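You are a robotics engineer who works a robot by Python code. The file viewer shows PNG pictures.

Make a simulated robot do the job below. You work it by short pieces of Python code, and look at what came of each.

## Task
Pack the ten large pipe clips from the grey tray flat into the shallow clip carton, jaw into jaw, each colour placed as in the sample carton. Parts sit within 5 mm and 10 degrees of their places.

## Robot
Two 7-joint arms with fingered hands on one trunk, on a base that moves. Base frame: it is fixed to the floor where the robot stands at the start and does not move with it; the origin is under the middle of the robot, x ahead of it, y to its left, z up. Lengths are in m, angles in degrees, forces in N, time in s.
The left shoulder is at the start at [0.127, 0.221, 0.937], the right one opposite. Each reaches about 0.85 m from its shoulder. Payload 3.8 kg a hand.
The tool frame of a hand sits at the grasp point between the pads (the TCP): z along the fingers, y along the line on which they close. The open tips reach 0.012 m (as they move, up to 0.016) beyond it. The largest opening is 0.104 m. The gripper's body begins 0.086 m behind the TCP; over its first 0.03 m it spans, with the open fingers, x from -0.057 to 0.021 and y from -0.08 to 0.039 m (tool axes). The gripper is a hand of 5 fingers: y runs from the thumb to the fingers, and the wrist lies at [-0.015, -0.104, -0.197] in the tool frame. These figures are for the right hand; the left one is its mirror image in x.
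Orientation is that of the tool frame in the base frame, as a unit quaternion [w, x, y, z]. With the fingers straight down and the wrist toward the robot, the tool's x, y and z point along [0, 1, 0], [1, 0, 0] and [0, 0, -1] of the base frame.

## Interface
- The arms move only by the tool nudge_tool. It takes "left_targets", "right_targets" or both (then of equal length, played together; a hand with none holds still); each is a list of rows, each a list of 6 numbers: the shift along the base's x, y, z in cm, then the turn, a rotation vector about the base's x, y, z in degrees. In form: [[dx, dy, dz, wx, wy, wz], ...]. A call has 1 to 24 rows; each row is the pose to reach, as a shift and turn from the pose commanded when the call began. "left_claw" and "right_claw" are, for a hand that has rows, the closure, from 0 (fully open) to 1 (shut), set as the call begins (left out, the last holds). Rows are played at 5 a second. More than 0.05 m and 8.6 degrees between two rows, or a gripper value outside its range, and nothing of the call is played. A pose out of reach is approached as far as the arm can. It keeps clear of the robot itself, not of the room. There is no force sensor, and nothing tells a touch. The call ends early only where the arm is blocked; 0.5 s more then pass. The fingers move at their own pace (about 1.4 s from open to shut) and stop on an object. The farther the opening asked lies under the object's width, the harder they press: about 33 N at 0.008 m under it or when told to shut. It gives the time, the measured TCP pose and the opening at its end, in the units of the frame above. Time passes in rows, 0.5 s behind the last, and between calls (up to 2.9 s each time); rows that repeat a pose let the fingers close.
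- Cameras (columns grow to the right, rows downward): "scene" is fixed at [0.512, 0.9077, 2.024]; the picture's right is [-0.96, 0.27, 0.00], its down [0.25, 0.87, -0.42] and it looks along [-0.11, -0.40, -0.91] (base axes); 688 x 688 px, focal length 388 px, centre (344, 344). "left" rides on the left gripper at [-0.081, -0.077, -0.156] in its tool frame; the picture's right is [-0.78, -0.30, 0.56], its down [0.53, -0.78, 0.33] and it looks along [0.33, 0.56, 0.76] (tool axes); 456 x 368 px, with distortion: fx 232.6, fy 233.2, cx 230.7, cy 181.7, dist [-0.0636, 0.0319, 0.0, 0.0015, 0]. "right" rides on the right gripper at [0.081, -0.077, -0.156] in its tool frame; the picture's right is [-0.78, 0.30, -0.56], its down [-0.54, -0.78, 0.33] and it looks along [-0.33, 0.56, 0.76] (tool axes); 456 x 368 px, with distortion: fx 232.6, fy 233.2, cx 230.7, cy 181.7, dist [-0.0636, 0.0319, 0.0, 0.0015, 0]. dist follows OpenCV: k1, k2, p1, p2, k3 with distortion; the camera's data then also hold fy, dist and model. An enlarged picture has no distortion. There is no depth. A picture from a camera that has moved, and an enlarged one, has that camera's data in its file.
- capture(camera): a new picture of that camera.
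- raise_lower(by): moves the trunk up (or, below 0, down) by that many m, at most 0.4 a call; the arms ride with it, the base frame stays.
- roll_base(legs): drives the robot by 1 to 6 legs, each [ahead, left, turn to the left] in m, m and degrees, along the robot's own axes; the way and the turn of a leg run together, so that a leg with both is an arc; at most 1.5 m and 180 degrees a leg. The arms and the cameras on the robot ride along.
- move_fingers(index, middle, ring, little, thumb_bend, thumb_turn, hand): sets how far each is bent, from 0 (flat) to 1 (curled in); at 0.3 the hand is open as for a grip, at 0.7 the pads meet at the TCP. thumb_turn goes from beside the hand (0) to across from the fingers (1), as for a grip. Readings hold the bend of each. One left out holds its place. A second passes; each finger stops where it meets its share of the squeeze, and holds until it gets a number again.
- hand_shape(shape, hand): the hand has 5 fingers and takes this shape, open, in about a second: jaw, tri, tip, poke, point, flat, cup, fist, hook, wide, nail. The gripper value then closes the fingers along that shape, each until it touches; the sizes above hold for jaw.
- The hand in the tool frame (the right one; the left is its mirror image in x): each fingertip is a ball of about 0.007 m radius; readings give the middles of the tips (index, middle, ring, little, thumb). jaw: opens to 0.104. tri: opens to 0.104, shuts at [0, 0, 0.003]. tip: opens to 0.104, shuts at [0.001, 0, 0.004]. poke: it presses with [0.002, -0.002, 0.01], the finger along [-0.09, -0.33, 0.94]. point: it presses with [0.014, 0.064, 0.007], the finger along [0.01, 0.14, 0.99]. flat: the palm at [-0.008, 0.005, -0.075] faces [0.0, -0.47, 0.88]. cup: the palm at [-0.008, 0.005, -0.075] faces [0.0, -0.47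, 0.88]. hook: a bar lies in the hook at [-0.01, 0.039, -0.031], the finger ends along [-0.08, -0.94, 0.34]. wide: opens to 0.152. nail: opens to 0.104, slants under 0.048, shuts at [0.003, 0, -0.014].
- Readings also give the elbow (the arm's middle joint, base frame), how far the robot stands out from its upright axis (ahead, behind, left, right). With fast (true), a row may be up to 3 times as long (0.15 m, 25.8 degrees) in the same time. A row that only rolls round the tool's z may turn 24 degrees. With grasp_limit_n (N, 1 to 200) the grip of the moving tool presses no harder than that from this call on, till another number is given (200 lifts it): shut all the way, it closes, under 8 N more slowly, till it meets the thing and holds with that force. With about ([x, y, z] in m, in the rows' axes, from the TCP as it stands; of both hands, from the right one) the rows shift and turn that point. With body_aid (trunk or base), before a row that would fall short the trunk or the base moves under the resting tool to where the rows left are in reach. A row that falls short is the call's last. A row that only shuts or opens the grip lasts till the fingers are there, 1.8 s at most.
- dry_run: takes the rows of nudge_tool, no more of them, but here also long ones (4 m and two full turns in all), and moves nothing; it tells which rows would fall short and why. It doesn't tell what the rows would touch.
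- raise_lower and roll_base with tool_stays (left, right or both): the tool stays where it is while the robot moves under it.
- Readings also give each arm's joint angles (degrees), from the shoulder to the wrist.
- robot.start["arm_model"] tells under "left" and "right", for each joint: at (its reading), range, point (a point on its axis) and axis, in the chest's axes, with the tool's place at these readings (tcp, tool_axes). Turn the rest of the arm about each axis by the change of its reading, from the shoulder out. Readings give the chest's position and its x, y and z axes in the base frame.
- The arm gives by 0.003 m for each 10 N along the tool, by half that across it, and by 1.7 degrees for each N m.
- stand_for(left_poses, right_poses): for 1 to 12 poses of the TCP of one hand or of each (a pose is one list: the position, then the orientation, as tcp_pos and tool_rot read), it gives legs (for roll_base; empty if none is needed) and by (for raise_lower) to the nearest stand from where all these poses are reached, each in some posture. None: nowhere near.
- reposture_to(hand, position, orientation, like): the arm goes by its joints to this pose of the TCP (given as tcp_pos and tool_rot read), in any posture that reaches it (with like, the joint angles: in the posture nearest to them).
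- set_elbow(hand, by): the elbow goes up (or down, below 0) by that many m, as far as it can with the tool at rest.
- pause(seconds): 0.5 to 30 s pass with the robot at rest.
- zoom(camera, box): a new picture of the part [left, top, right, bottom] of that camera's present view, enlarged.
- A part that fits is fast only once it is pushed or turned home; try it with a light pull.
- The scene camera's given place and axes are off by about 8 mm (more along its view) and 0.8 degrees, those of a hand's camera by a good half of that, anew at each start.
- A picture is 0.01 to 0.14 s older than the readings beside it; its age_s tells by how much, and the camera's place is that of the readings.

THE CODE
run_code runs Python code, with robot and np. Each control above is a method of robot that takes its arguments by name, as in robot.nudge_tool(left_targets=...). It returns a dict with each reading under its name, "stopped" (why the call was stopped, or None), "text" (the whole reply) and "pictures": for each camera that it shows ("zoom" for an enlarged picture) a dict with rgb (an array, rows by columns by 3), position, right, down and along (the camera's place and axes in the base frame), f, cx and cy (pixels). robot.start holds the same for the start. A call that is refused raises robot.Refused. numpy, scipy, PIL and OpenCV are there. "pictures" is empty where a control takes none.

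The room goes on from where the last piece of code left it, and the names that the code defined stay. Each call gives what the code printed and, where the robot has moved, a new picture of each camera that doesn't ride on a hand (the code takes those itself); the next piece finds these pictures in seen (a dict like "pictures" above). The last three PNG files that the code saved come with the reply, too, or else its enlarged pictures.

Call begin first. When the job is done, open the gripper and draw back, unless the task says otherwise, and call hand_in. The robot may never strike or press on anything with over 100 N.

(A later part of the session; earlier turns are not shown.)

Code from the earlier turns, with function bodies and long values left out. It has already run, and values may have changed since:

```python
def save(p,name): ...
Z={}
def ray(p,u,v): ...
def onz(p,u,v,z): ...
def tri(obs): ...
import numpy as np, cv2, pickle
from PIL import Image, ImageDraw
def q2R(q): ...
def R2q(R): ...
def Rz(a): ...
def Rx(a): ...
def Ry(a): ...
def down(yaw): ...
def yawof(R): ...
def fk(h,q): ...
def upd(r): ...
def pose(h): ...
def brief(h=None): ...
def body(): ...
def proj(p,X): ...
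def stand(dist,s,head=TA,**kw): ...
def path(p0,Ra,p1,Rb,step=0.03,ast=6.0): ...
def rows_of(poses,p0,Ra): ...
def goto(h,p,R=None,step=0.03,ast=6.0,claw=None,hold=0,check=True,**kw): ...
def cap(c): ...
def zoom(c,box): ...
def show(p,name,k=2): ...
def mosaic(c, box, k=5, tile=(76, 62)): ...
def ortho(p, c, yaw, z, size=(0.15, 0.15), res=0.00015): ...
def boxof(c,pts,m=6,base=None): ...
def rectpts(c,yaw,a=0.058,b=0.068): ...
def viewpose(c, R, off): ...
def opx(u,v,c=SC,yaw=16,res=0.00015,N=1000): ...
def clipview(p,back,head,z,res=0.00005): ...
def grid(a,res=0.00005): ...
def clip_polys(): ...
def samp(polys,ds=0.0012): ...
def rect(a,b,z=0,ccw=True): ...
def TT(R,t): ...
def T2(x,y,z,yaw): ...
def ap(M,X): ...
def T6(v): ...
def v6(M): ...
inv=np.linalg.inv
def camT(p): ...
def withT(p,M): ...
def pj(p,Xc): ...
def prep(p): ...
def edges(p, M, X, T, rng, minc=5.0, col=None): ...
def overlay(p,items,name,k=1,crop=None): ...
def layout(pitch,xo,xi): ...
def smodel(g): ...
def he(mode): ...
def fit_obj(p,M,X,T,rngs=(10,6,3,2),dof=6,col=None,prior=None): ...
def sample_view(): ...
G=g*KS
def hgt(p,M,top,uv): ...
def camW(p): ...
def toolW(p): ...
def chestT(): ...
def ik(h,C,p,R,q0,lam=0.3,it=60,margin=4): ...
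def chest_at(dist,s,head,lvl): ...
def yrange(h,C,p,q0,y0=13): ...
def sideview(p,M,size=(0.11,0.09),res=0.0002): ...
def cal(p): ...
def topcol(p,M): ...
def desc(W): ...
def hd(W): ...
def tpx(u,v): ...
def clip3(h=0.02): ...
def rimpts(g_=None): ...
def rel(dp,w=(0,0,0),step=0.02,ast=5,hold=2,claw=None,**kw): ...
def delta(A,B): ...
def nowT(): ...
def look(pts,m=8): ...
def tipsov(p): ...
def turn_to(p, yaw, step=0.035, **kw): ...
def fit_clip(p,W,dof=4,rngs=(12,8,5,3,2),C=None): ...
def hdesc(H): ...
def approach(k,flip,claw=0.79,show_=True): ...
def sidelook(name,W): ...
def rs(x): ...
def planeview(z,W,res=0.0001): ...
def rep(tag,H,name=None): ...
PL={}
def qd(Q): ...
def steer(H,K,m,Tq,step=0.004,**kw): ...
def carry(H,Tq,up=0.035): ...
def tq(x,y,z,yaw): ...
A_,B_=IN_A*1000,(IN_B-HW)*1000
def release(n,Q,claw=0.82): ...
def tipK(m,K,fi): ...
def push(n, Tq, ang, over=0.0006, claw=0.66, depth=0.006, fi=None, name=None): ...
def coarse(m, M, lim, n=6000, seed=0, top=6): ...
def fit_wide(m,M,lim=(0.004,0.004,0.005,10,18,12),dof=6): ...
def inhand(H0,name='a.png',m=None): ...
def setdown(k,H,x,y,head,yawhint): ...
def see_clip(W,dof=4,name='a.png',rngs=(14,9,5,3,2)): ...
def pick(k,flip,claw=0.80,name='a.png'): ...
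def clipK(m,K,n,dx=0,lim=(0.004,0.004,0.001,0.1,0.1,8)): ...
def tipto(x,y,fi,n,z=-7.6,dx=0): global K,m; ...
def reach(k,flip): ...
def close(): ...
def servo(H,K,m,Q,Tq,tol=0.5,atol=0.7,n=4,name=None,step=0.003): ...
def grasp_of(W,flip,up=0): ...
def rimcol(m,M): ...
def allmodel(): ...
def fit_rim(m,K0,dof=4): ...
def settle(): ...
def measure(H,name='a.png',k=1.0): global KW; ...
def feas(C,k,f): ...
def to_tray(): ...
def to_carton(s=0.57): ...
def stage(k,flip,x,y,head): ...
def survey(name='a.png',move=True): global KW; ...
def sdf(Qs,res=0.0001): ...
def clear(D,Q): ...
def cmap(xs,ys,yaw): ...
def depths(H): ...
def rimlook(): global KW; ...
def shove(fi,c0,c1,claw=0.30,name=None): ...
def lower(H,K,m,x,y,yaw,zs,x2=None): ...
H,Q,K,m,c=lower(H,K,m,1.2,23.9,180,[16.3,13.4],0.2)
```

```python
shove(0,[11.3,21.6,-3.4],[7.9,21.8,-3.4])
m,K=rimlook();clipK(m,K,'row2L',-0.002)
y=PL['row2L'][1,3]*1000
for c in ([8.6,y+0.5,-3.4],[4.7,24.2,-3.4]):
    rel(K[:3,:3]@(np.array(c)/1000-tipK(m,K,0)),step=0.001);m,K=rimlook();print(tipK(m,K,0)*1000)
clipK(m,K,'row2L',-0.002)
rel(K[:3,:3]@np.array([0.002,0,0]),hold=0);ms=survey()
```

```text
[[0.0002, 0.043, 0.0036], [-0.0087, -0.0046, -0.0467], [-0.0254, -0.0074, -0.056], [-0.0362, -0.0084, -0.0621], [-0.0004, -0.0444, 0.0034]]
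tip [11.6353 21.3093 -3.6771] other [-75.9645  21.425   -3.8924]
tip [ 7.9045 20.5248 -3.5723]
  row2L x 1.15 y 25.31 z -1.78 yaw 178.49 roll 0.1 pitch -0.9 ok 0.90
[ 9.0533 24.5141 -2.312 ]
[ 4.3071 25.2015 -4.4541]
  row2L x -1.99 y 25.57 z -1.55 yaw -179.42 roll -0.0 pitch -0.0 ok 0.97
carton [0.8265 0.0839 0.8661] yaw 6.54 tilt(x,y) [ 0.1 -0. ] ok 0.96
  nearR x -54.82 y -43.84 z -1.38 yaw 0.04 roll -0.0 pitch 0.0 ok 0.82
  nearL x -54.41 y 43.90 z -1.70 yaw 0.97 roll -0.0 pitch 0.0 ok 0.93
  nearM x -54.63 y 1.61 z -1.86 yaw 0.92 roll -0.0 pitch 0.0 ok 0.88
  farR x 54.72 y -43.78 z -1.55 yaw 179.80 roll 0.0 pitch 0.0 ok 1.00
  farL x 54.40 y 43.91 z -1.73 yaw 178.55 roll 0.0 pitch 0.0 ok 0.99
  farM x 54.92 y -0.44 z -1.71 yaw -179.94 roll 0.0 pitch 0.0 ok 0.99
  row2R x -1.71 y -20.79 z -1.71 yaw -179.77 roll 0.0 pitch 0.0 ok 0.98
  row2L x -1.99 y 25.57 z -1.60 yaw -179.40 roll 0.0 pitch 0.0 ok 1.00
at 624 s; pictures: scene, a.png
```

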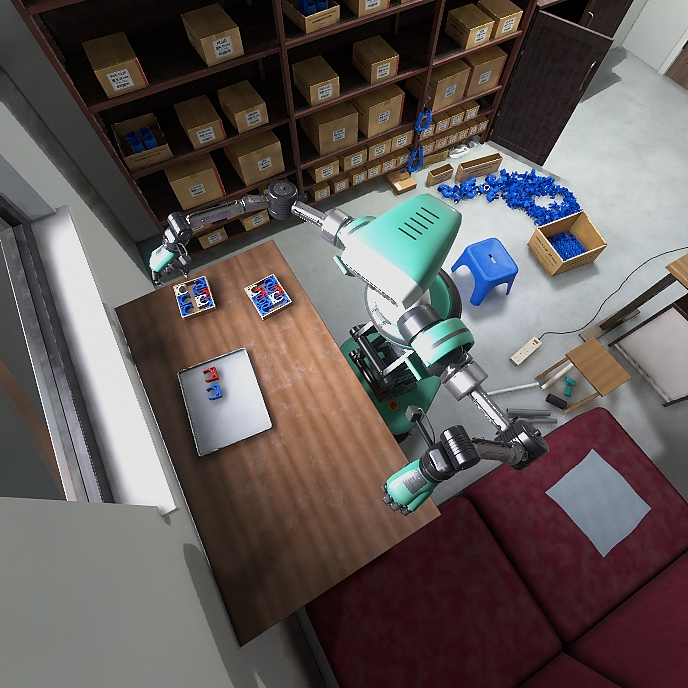

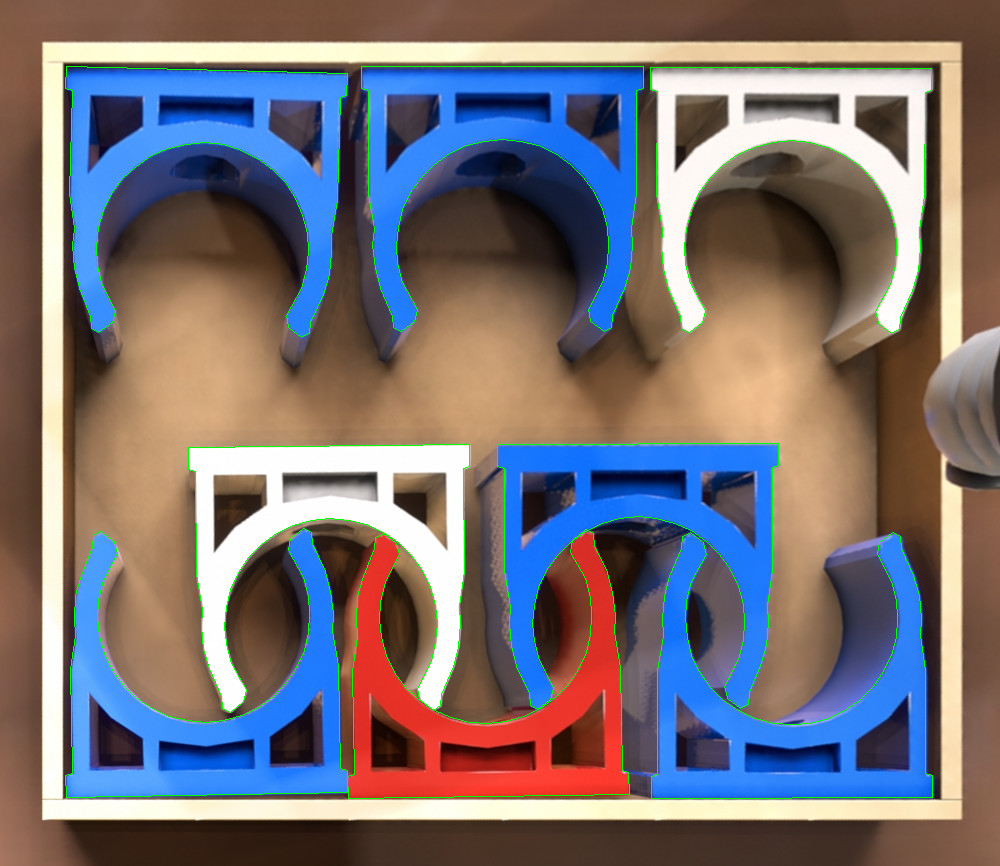

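```python
cmap([-1,-0.5,0,0.5,1,1.5],[-24,-23,-22.5,-22,-21,21,22,22.5,23,24],0)
H=pick('r1',False,claw=0.81,name=None)
carry(H,tq(0.3,-22.4,0,0),0.03);H,Q,K,m=measure(H,None);print(hdesc(H))
H,Q,K,m=servo(H,K,m,Q,tq(0.3,-22.4,20.5,0),tol=0.5,atol=0.9,name='a.png');print(hdesc(H),depths(H))
```

```text
y    [-24.  -23.  -22.5 -22.  -21.   21.   22.   22.5  23.   24. ]
 -1.0 [0.6 0.6 0.6 0.6 0.6 0.8 0.8 0.8 0.8 0.8]
 -0.5 [1.1 1.1 1.1 1.1 1.1 0.9 1.3 1.3 1.3 1. ]
  0.0 [1.3 1.6 1.6 1.6 1.6 0.5 1.1 1.3 1.4 0.7]
  0.5 [1.  1.6 1.8 1.8 1.4 0.1 0.7 0.9 1.  0.3]
  1.0 [ 0.6  1.1  1.3  1.4  0.9 -0.4  0.3  0.4  0.6 -0.1]
  1.5 [ 0.2  0.7  0.9  0.9  0.5 -0.8 -0.2 -0.   0.2 -0.4]
r1 [0.7958 0.3853 0.8641] yaw 6.08 tilt | open [-0.0057 -0.0002  0.0019] yaw -0.14 tilt(x,y) [ 0.1 -0.3] ok 0.84
closed [-0.0066 -0.0003  0.0016] yaw 0.88 tilt(x,y) [ 0.1 -0.2] ok 0.79 0.0084 [0.001, 0.0094, 0.0042] [-0.0001, -0.0132, 0.0029]
up4 [-0.0065 -0.0002  0.0018] yaw 0.34 tilt(x,y) [0.5 0.9] ok 0.78 0.009 [0.001, 0.0094, 0.0042] [0.0013, -0.0132, 0.0036]
clip in carton x 0.25 y -22.98 z 28.94 yaw 0.38 roll -0.2 pitch 4.6 ok 0.81 0.77 | carton [0.8275 0.0836 0.8662] yaw 6.52 tilt(x,y) [ 0.  -0.1] | w 0.0044
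[-0.0064 -0.0005  0.0011] yaw 0.97 tilt(x,y) [0.4 5.3]
clip in carton x 1.50 y -22.08 z 20.60 yaw 0.04 roll 0.2 pitch -0.3 ok 0.82 0.74 | carton [0.8258 0.0834 0.8658] yaw 6.49 tilt(x,y) [ 0. -0.] | w 0.0044
clip in carton x 0.09 y -22.33 z 19.99 yaw 0.02 roll -0.3 pitch -0.1 ok 0.82 0.75 | carton [0.8271 0.0848 0.8656] yaw 6.49 tilt(x,y) [ 0.1 -0.1] | w 0.0044
[-0.0063 -0.0006  0.0009] yaw 0.97 tilt(x,y) [0.5 5.3] [4.5, 4.6]
at 644 s; pictures: scene, a.png
```

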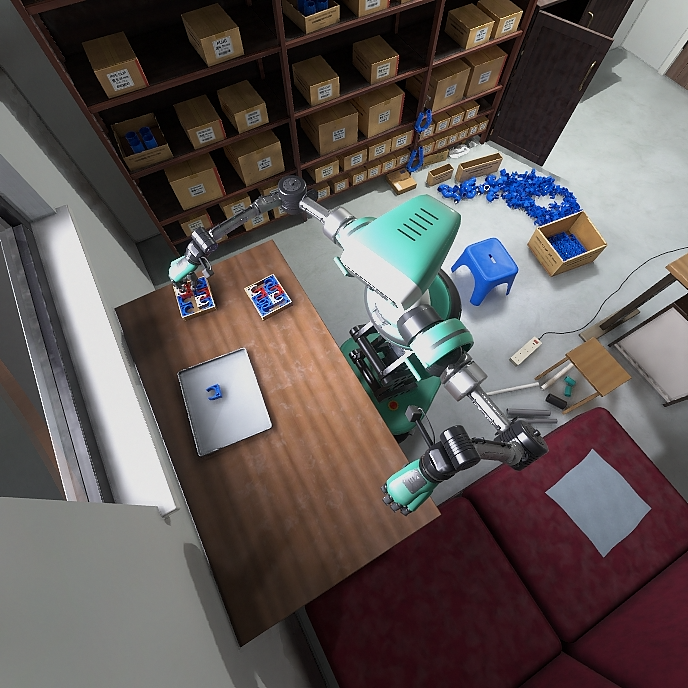

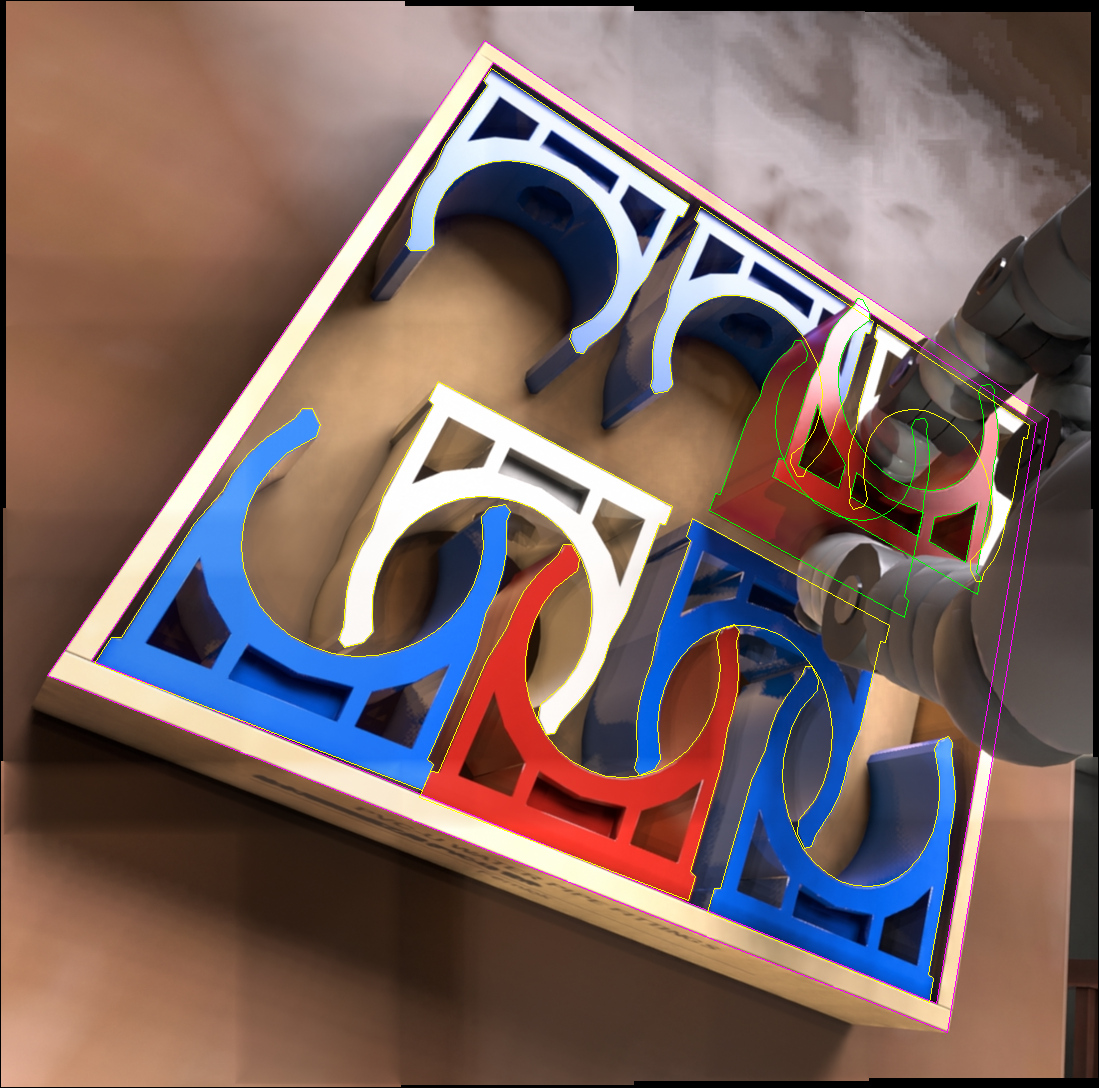

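```python
H,Q,K,m,c=lower(H,K,m,0.3,-22.4,0,[16.3,13.2])
assert c>0.3
release('row3R',Q,claw=0.83);ms=survey()
```

```text
clip in carton x -0.36 y -21.63 z 16.36 yaw 0.03 roll 0.3 pitch 0.1 ok 0.84 0.75 | carton [0.8263 0.0848 0.8659] yaw 6.54 tilt(x,y) [ 0.2 -0.1] | w 0.0044
   depths [4.7, 4.8] clear 1.2
clip in carton x -0.31 y -22.61 z 13.39 yaw 0.07 roll 0.1 pitch 0.2 ok 0.84 0.74 | carton [0.8267 0.0841 0.8662] yaw 6.53 tilt(x,y) [ 0.1 -0.1] | w 0.0044
   depths [4.6, 4.7] clear 1.3
carton [0.8272 0.0836 0.8656] yaw 6.58 tilt(x,y) [-0.1 -0. ] ok 0.96
  nearR x -54.92 y -43.85 z -1.50 yaw 0.19 roll 0.0 pitch 0.0 ok 0.90
  nearL x -54.41 y 43.89 z -1.59 yaw 0.98 roll -0.0 pitch -0.0 ok 0.93
  nearM x -54.83 y 1.67 z -1.64 yaw 0.39 roll 0.0 pitch -0.0 ok 0.85
  farR x 54.77 y -43.84 z -1.70 yaw 179.80 roll -0.0 pitch 0.0 ok 1.00
  farL x 54.40 y 43.90 z -1.74 yaw 178.52 roll 0.0 pitch 0.0 ok 0.99
  farM x 54.88 y -0.44 z -1.63 yaw -179.97 roll -0.0 pitch 0.0 ok 0.98
  row2R x -1.12 y -20.58 z -1.69 yaw -178.84 roll 0.0 pitch 0.0 ok 0.99
  row2L x -1.96 y 25.54 z -1.42 yaw -179.24 roll 0.0 pitch 0.0 ok 1.00
  row3R x -0.91 y -22.55 z -1.87 yaw 0.63 roll 0.0 pitch 0.0 ok 0.94
at 651 s; pictures: scene, b.png, a.png
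```

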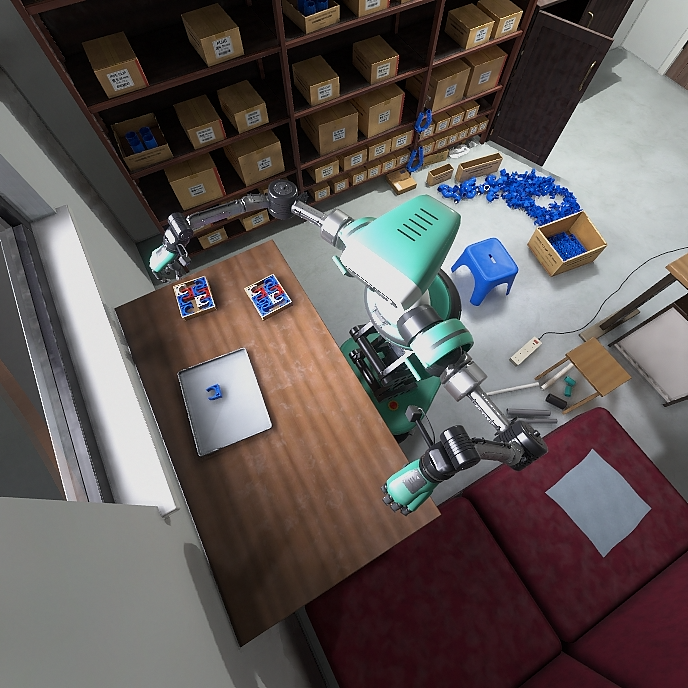

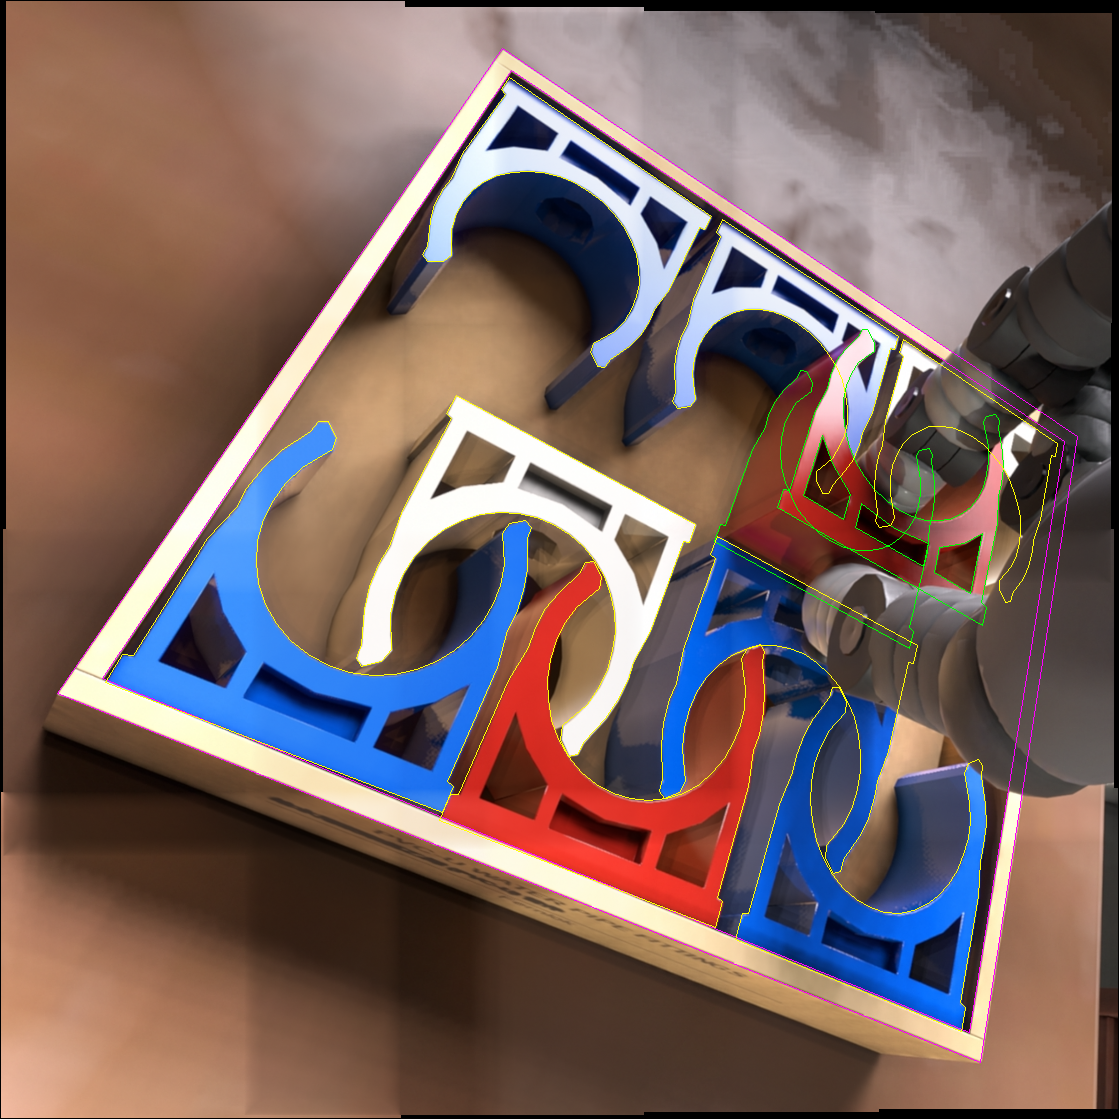

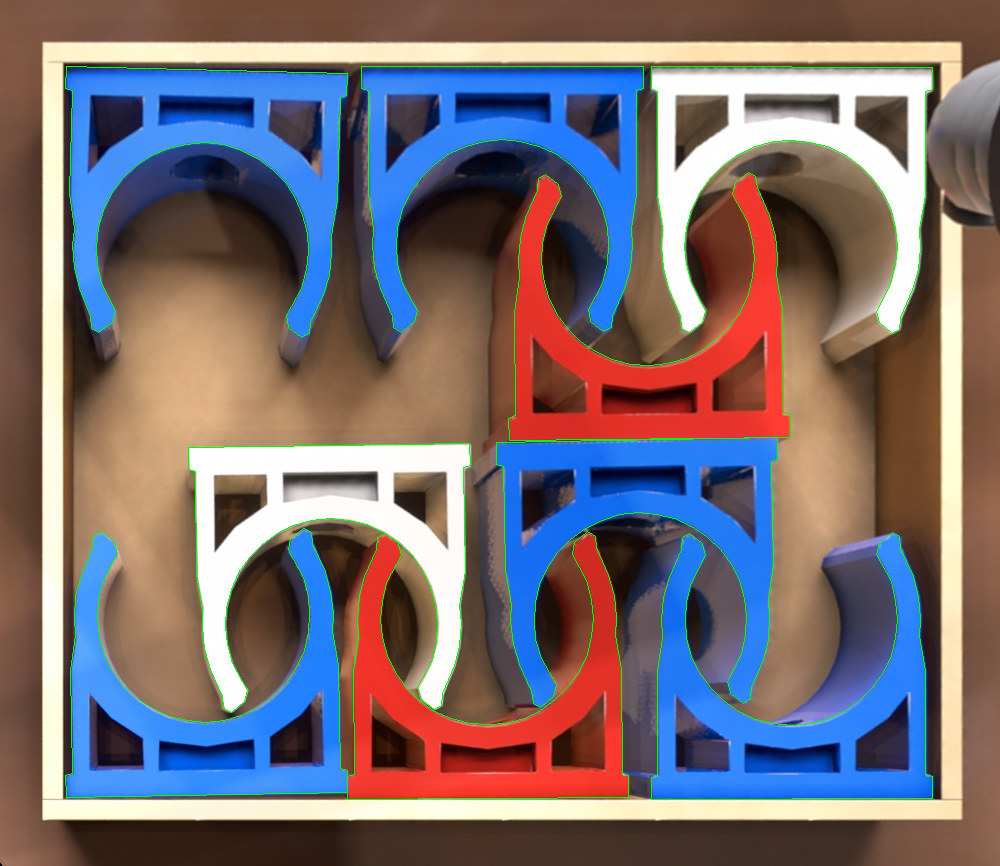

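```python
push('farL',tq(A_,43.6,0,180),-5,over=0.0,claw=0.68);ms=survey()
cmap([-1,-0.5,0,0.5,1,1.5],[21,21.5,22,22.5,23,24],0)
H=pick('b4',False,claw=0.81,name=None)
carry(H,tq(0.1,22.2,0,0),0.03);H,Q,K,m=measure(H,None);print(hdesc(H))
H,Q,K,m=servo(H,K,m,Q,tq(0.1,22.2,20.5,0),tol=0.5,atol=0.9,name='b.png');print(hdesc(H),depths(H))
```

```text
tip [31.9697 43.8298 -7.4432] -> [36.6782 42.8397 -7.6   ]
tip [36.4456 43.6324 -8.2742] carton moved x 0.61 y 0.04 z 0.38 yaw -0.06 roll 0.0 pitch 0.1
carton [0.8269 0.0837 0.8657] yaw 6.46 tilt(x,y) [ 0.  -0.1] ok 0.97
  nearR x -54.90 y -43.88 z -1.53 yaw 0.23 roll -0.0 pitch 0.0 ok 0.90
  nearL x -54.42 y 43.89 z -1.56 yaw 1.01 roll -0.0 pitch 0.0 ok 0.90
  nearM x -54.83 y 1.66 z -1.67 yaw 0.40 roll -0.0 pitch 0.0 ok 0.86
  farR x 54.65 y -43.77 z -1.43 yaw 179.74 roll 0.0 pitch 0.0 ok 1.00
  farL x 54.92 y 44.19 z -1.78 yaw 179.97 roll 0.0 pitch 0.0 ok 0.97
  farM x 54.84 y -0.40 z -1.57 yaw -179.97 roll 0.0 pitch 0.0 ok 1.00
  row2R x -1.13 y -20.59 z -1.74 yaw -178.82 roll 0.0 pitch 0.0 ok 1.00
  row2L x -1.97 y 25.52 z -1.48 yaw -179.27 roll 0.0 pitch 0.0 ok 0.99
  row3R x -0.99 y -22.49 z -1.66 yaw 0.67 roll -0.0 pitch 0.0 ok 0.94
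y    [21.  21.5 22.  22.5 23.  24. ]
 -1.0 [0.6 0.6 0.7 0.7 0.7 0.7]
 -0.5 [1.1 1.1 1.2 1.2 1.2 1. ]
  0.0 [1.3 1.6 1.7 1.7 1.3 0.7]
  0.5 [1.2 1.5 1.6 1.3 1.  0.3]
  1.0 [ 0.8  1.1  1.1  0.9  0.6 -0.1]
  1.5 [ 0.4  0.6  0.7  0.4  0.2 -0.5]
b4 [0.7952 0.4474 0.864 ] yaw 5.63 tilt | open [-0.0069  0.0001  0.0017] yaw -0.30 tilt(x,y) [0.1 0.5] ok 0.79
closed [-0.0063  0.0003  0.0022] yaw 2.26 tilt(x,y) [0.1 1.2] ok 0.76 0.0092 [0.0009, 0.01, 0.0043] [0.0, -0.0134, 0.0024]
up4 [-0.0062  0.0004  0.0024] yaw 1.76 tilt(x,y) [0.2 2. ] ok 0.81 0.0091 [0.0009, 0.01, 0.0043] [0.0, -0.0134, 0.0024]
clip in carton x 2.49 y 23.28 z 31.51 yaw -1.11 roll -0.1 pitch 0.8 ok 0.83 0.60 | carton [0.8274 0.0843 0.8664] yaw 6.41 tilt(x,y) [-0.  0.] | w 0.0088
[-0.006   0.0006  0.0026] yaw 0.69 tilt(x,y) [0.3 2.7]
clip in carton x 0.06 y 21.51 z 18.84 yaw -0.15 roll -0.0 pitch 0.2 ok 0.83 0.56 | carton [0.8267 0.0841 0.866 ] yaw 6.47 tilt(x,y) [-0.1 -0.1] | w 0.0088
clip in carton x 0.38 y 21.47 z 20.42 yaw 0.35 roll -0.2 pitch -0.2 ok 0.86 0.56 | carton [0.8269 0.0836 0.8665] yaw 6.48 tilt(x,y) [-0.1 -0.2] | w 0.0088
clip in carton x 0.78 y 22.68 z 21.13 yaw -0.08 roll -0.0 pitch 0.2 ok 0.84 0.56 | carton [0.8259 0.0837 0.866 ] yaw 6.48 tilt(x,y) [-0.  0.] | w 0.0088
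clip in carton x 0.05 y 22.01 z 20.03 yaw -0.15 roll -0.0 pitch 0.3 ok 0.85 0.56 | carton [0.8266 0.0838 0.8654] yaw 6.49 tilt(x,y) [-0.1 -0.1] | w 0.0088
[-0.0057  0.0004  0.0021] yaw 0.62 tilt(x,y) [0.  2.8] [5.7, 4.9]
at 685 s; pictures: scene, a.png, b.png
```

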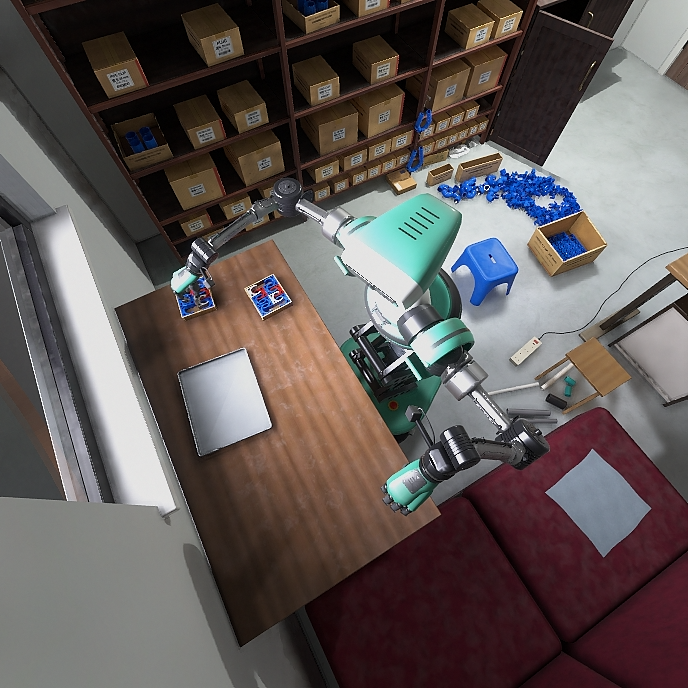

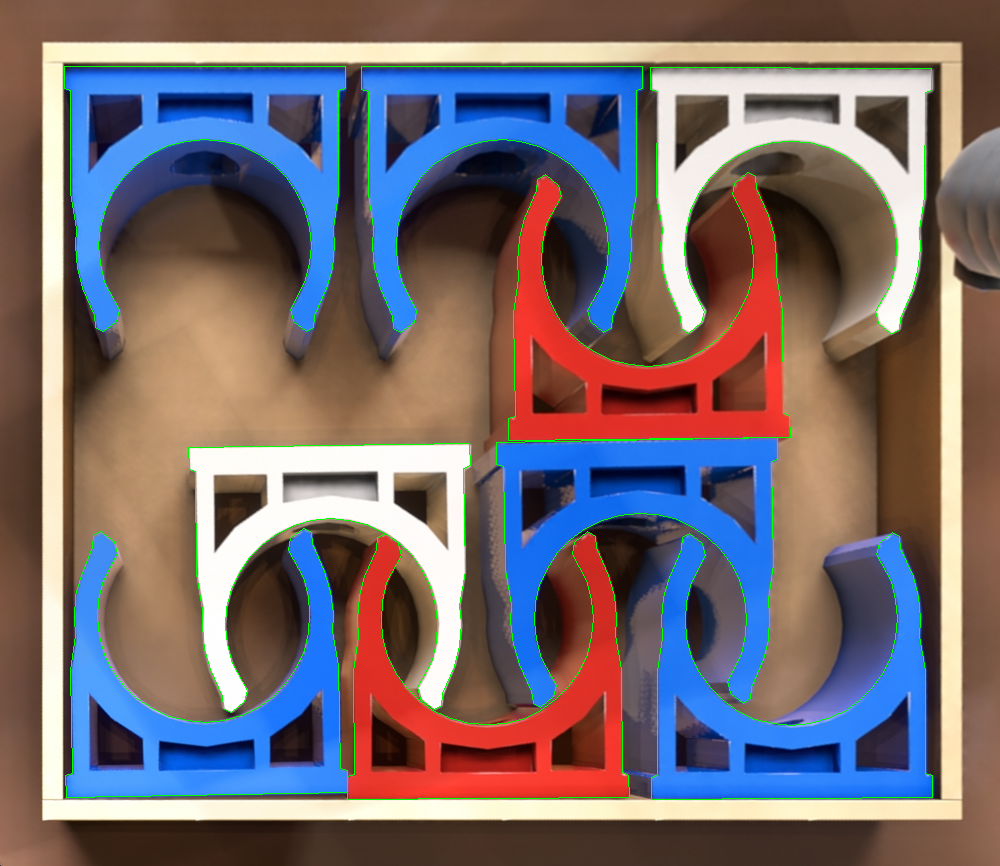

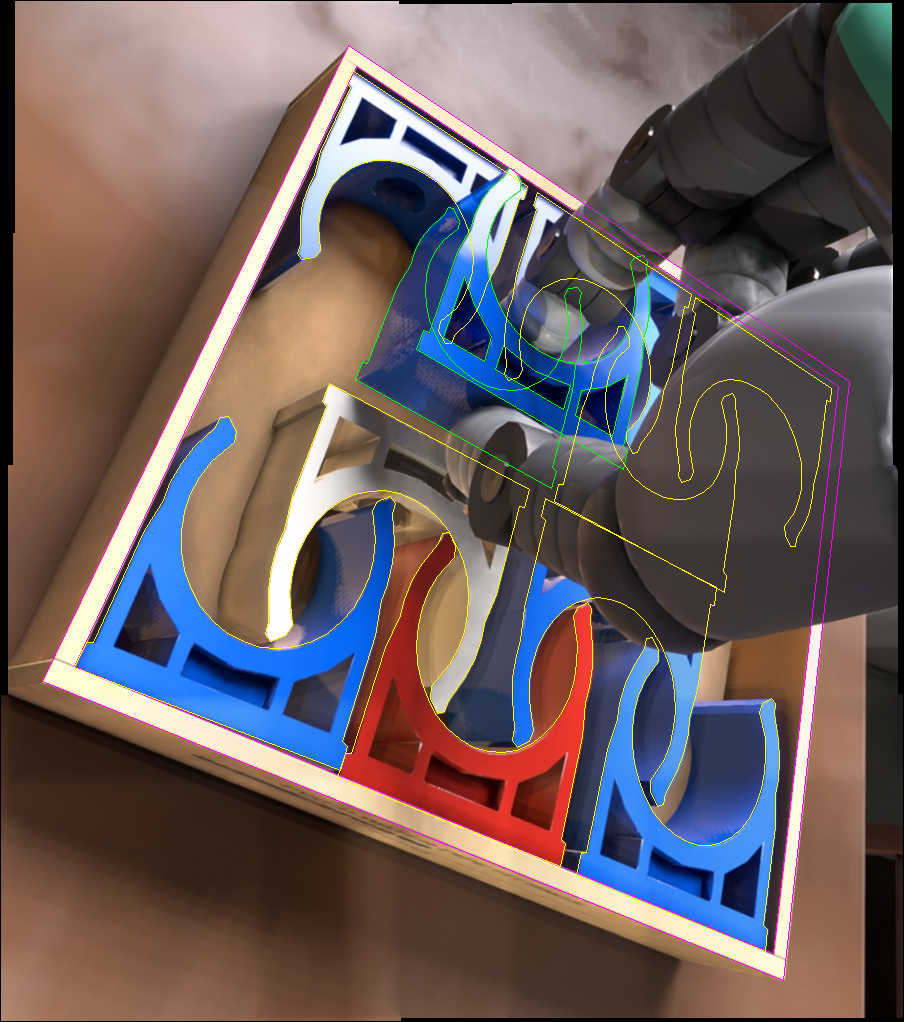

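```python
H,Q,K,m,c=lower(H,K,m,0.3,22.1,0,[16.3,13.5])
assert c>0.3
release('row3L',Q,claw=0.83);ms=survey()
```

```text
clip in carton x -0.47 y 22.38 z 16.77 yaw -0.08 roll 0.4 pitch -0.5 ok 0.82 0.54 | carton [0.8266 0.0843 0.8653] yaw 6.37 tilt(x,y) [-0.1 -0.1] | w 0.0088
   depths [5.9, 5.1] clear 1.2
clip in carton x 0.88 y 22.11 z 13.60 yaw 0.40 roll -0.1 pitch -0.2 ok 0.81 0.54 | carton [0.8269 0.0837 0.8659] yaw 6.48 tilt(x,y) [ 0.  -0.1] | w 0.0088
   depths [5.8, 5.1] clear 0.9
carton [0.8271 0.0841 0.8664] yaw 6.47 tilt(x,y) [-0.  -0.1] ok 0.97
  nearR x -54.91 y -43.89 z -1.57 yaw 0.20 roll -0.0 pitch 0.0 ok 0.88
  nearL x -54.41 y 43.89 z -1.56 yaw 0.99 roll 0.0 pitch 0.0 ok 0.91
  nearM x -54.81 y 1.65 z -1.60 yaw 0.47 roll 0.0 pitch 0.0 ok 0.85
  farR x 54.71 y -43.80 z -1.61 yaw 179.79 roll 0.0 pitch 0.0 ok 0.99
  farL x 54.87 y 44.15 z -1.59 yaw 179.92 roll 0.0 pitch 0.0 ok 0.98
  farM x 54.93 y -0.49 z -1.83 yaw -179.99 roll 0.0 pitch 0.0 ok 1.00
  row2R x -1.11 y -20.57 z -1.63 yaw -178.84 roll 0.0 pitch 0.0 ok 1.00
  row2L x -2.09 y 25.50 z -1.49 yaw -179.07 roll 0.0 pitch 0.0 ok 1.00
  row3R x -0.93 y -22.56 z -1.84 yaw 0.70 roll -0.0 pitch 0.0 ok 0.93
  row3L x -0.17 y 22.55 z -1.70 yaw -0.24 roll 0.0 pitch 0.0 ok 1.00
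at 693 s; pictures: scene, b.png, a.png
```

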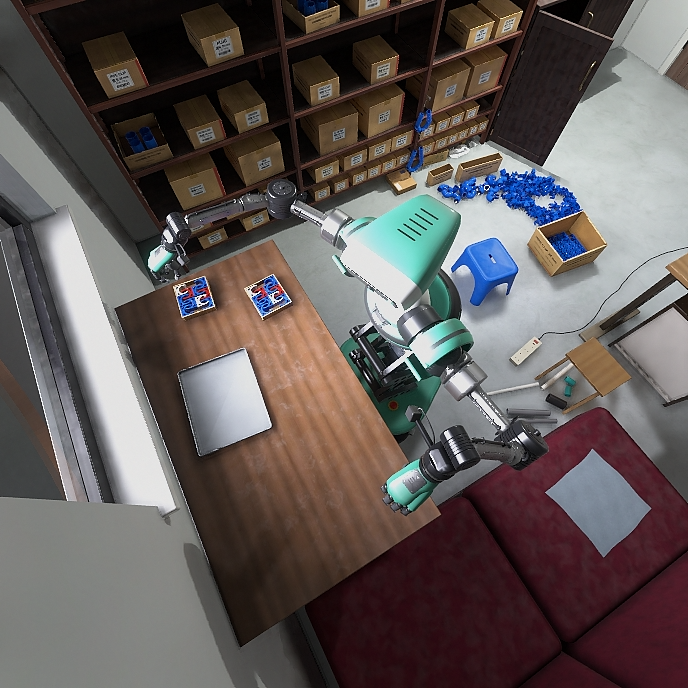

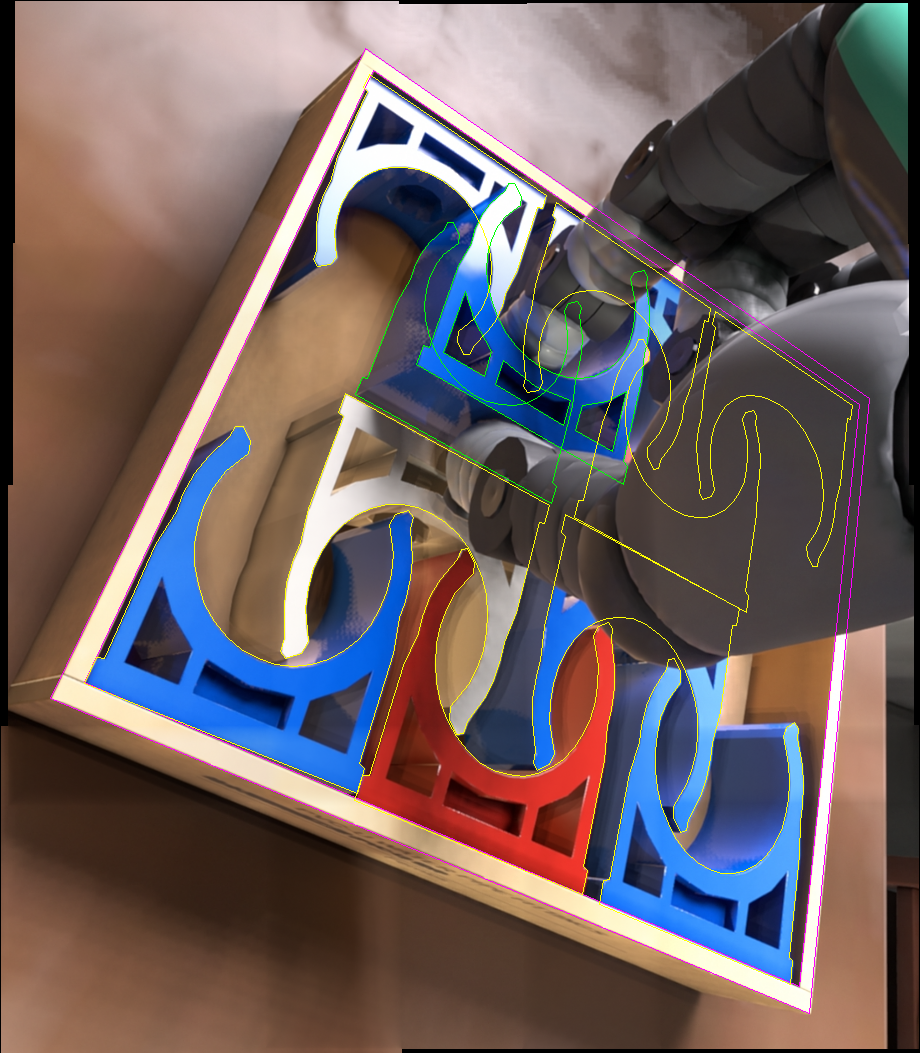

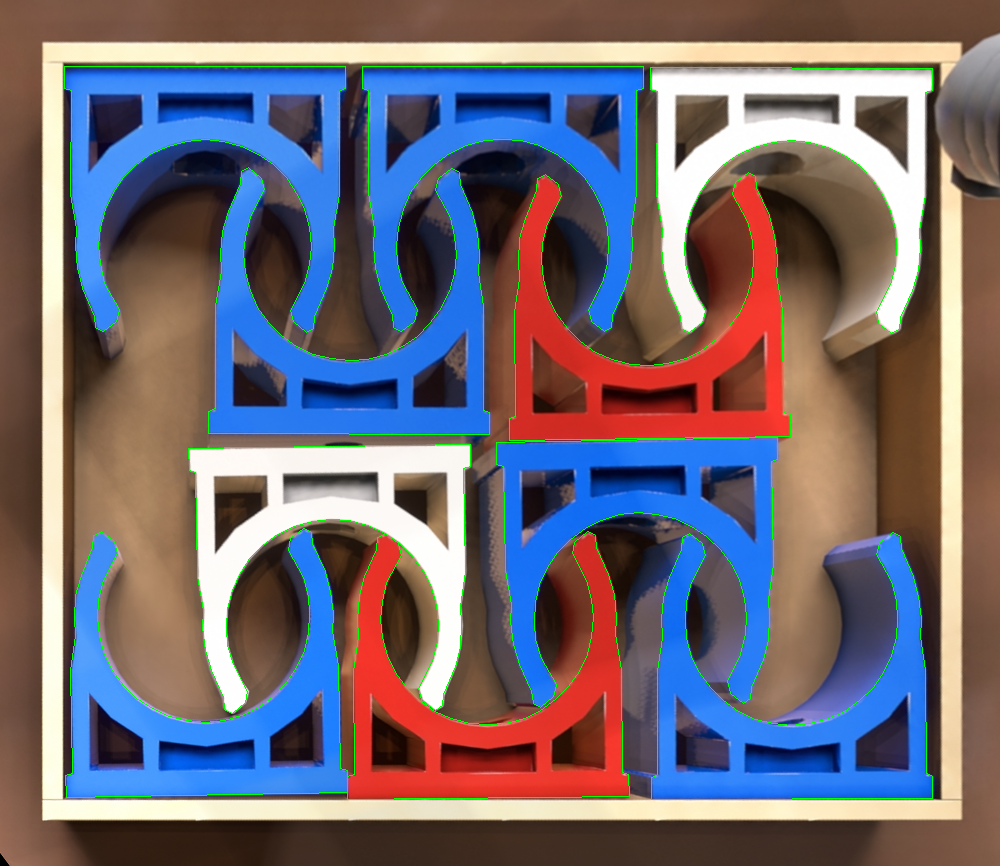

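```python
shove(0,[-7.5,54.6,-5],[-9.5,49.6,-5])
PL['row2L']=tq(-1.8,23,-1.6,180);ms=survey()
NOM=dict(zip(['nearR','nearM','nearL','row2R','row2L','row3R','row3L','farR','farM','farL'],layout(*G[:3])))
def errs():
    for n,Q in PL.items():
        c=[[0.017,0,0]];print(n,'off %.1f mm (back %.1f), %.1f deg'%(np.linalg.norm((ap(Q,c)-ap(NOM[n],c))[0,:2])*1000,np.linalg.norm(Q[:2,3]-NOM[n][:2,3])*1000,hd(inv(NOM[n])@Q)))
errs()
```

```text
[[-0.0001, 0.0433, 0.0039], [-0.0092, -0.0042, -0.0464], [-0.0246, -0.0071, -0.0561], [-0.0378, -0.0078, -0.0624], [-0.0002, -0.0436, 0.0025]]
tip [-7.7683 54.7291 -5.1119] other [-95.5612  54.9158  -3.6276]
tip [-9.3786 49.1574 -5.3001]
carton [0.8264 0.0837 0.8662] yaw 6.47 tilt(x,y) [-0.1 -0.1] ok 0.97
  nearR x -54.90 y -43.90 z -1.60 yaw 0.20 roll -0.0 pitch 0.0 ok 0.88
  nearL x -54.49 y 43.88 z -1.53 yaw 0.44 roll -0.0 pitch 0.0 ok 0.89
  nearM x -54.81 y 1.63 z -1.63 yaw 0.47 roll -0.0 pitch 0.0 ok 0.86
  farR x 54.68 y -43.81 z -1.55 yaw 179.79 roll 0.0 pitch 0.0 ok 1.00
  farL x 54.86 y 44.16 z -1.60 yaw 179.93 roll 0.0 pitch 0.0 ok 0.97
  farM x 54.89 y -0.46 z -1.70 yaw -179.98 roll 0.0 pitch 0.0 ok 0.99
  row2R x -1.11 y -20.55 z -1.58 yaw -178.82 roll 0.0 pitch 0.0 ok 1.00
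  row2L x -2.78 y 21.66 z -1.50 yaw 179.41 roll 0.0 pitch 0.0 ok 0.98
  row3R x -0.94 y -22.56 z -1.77 yaw 0.70 roll -0.0 pitch 0.0 ok 0.93
  row3L x -0.20 y 22.55 z -1.61 yaw -0.24 roll -0.0 pitch 0.0 ok 1.00
nearR off 0.9 mm (back 0.9), 0.2 deg
nearL off 0.7 mm (back 0.6), 0.4 deg
nearM off 1.9 mm (back 1.8), 0.5 deg
farR off 0.7 mm (back 0.7), -0.2 deg
farL off 1.1 mm (back 1.1), -0.1 deg
farM off 0.9 mm (back 0.9), 0.0 deg
row2R off 1.1 mm (back 1.4), 1.2 deg
row2L off 2.4 mm (back 2.4), -0.6 deg
row3R off 1.5 mm (back 1.6), 0.7 deg
row3L off 1.0 mm (back 1.0), -0.2 deg
at 706 s; pictures: scene, a.png
```

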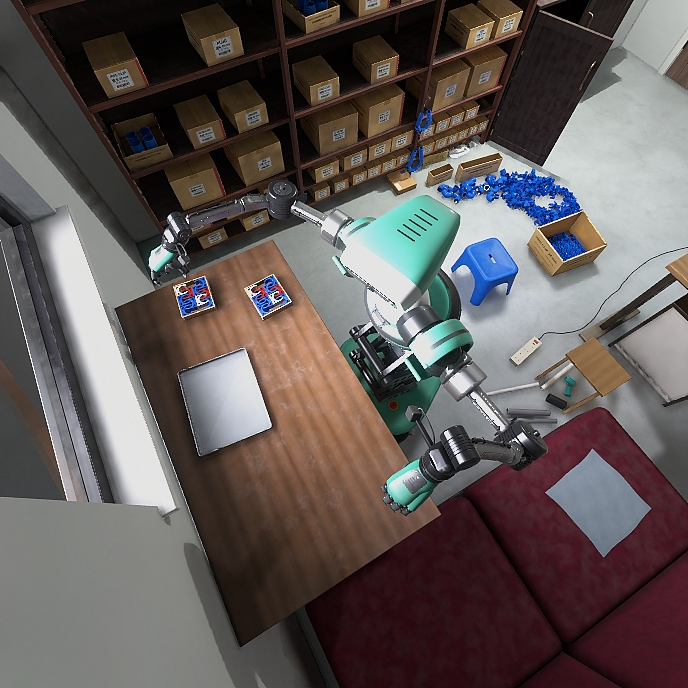

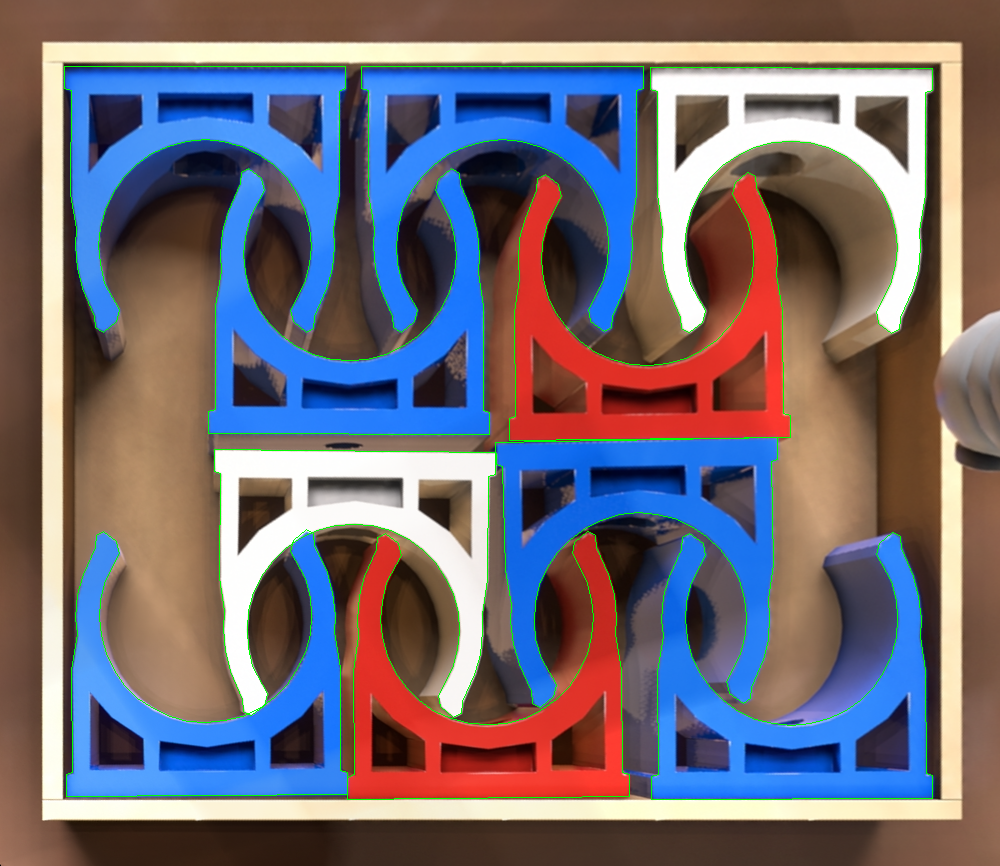

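```python
rel([0,0,0.08],step=0.02,claw=0.0)
goto('right',[0.70,-0.02,1.06],down(0))
upd(robot.hand_shape(shape='jaw',hand='right'))
upd(robot.nudge_tool(left_targets=[[0]*6]*3,left_claw=0.0,right_targets=[[0]*6]*3,right_claw=0.0))
upd(robot.roll_base(legs=[[-0.12,0,0]]));upd(robot.pause(seconds=2));brief();body()
z=zoom('scene',[160,245,305,335]);show(z,'a.png',1.6)
a=zoom('scene',[160,262,230,332]);b=zoom('scene',[235,262,305,332])
Image.fromarray(np.hstack([a['rgb'],b['rgb']])).save('b.png')
g0,g1=[cv2.cvtColor(x['rgb'],cv2.COLOR_RGB2GRAY).astype(np.float32) for x in (Z['sample'],b)];print('sample shift px',cv2.phaseCorrelate(g0,g1))
```

```text
left [0.2695 0.8496 1.1187] yaw 20.2 z [ 0.0016 -0.0011 -1.    ] w 0.0979 q [104.0, 97.2, -39.4, 112.2, 95.4, -101.5, 22.4] elb [-0.0622, 0.8472, 1.0747]
right [ 0.5791 -0.048   1.0617] yaw -0.2 z [ 0.0042  0.0042 -1.    ] w 0.0964 q [130.2, 91.3, -79.8, 99.3, 82.1, -90.4, 19.3] elb [0.2149, -0.1426, 1.0655]
{'clock': 721.0, 'robot x, y, heading': [0.0022, 0.3337, 13.4], 'stands out': [0.548, 0.357, 0.577, 0.573], 'chest position': [0.0417, 0.3432, 1.0624], 'chest axes': [[0.9396, 0.228, -0.2554], [-0.2358, 0.9718, 0.0], [0.2482, 0.0602, 0.9668]], 'trunk travel left (down, up)': [-0.142, 0.314]}
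sample shift px ((-0.005863945081898692, 0.0029428566177784887), 0.9534901757887853)
at 723 s; pictures: scene, a.png, b.png
```

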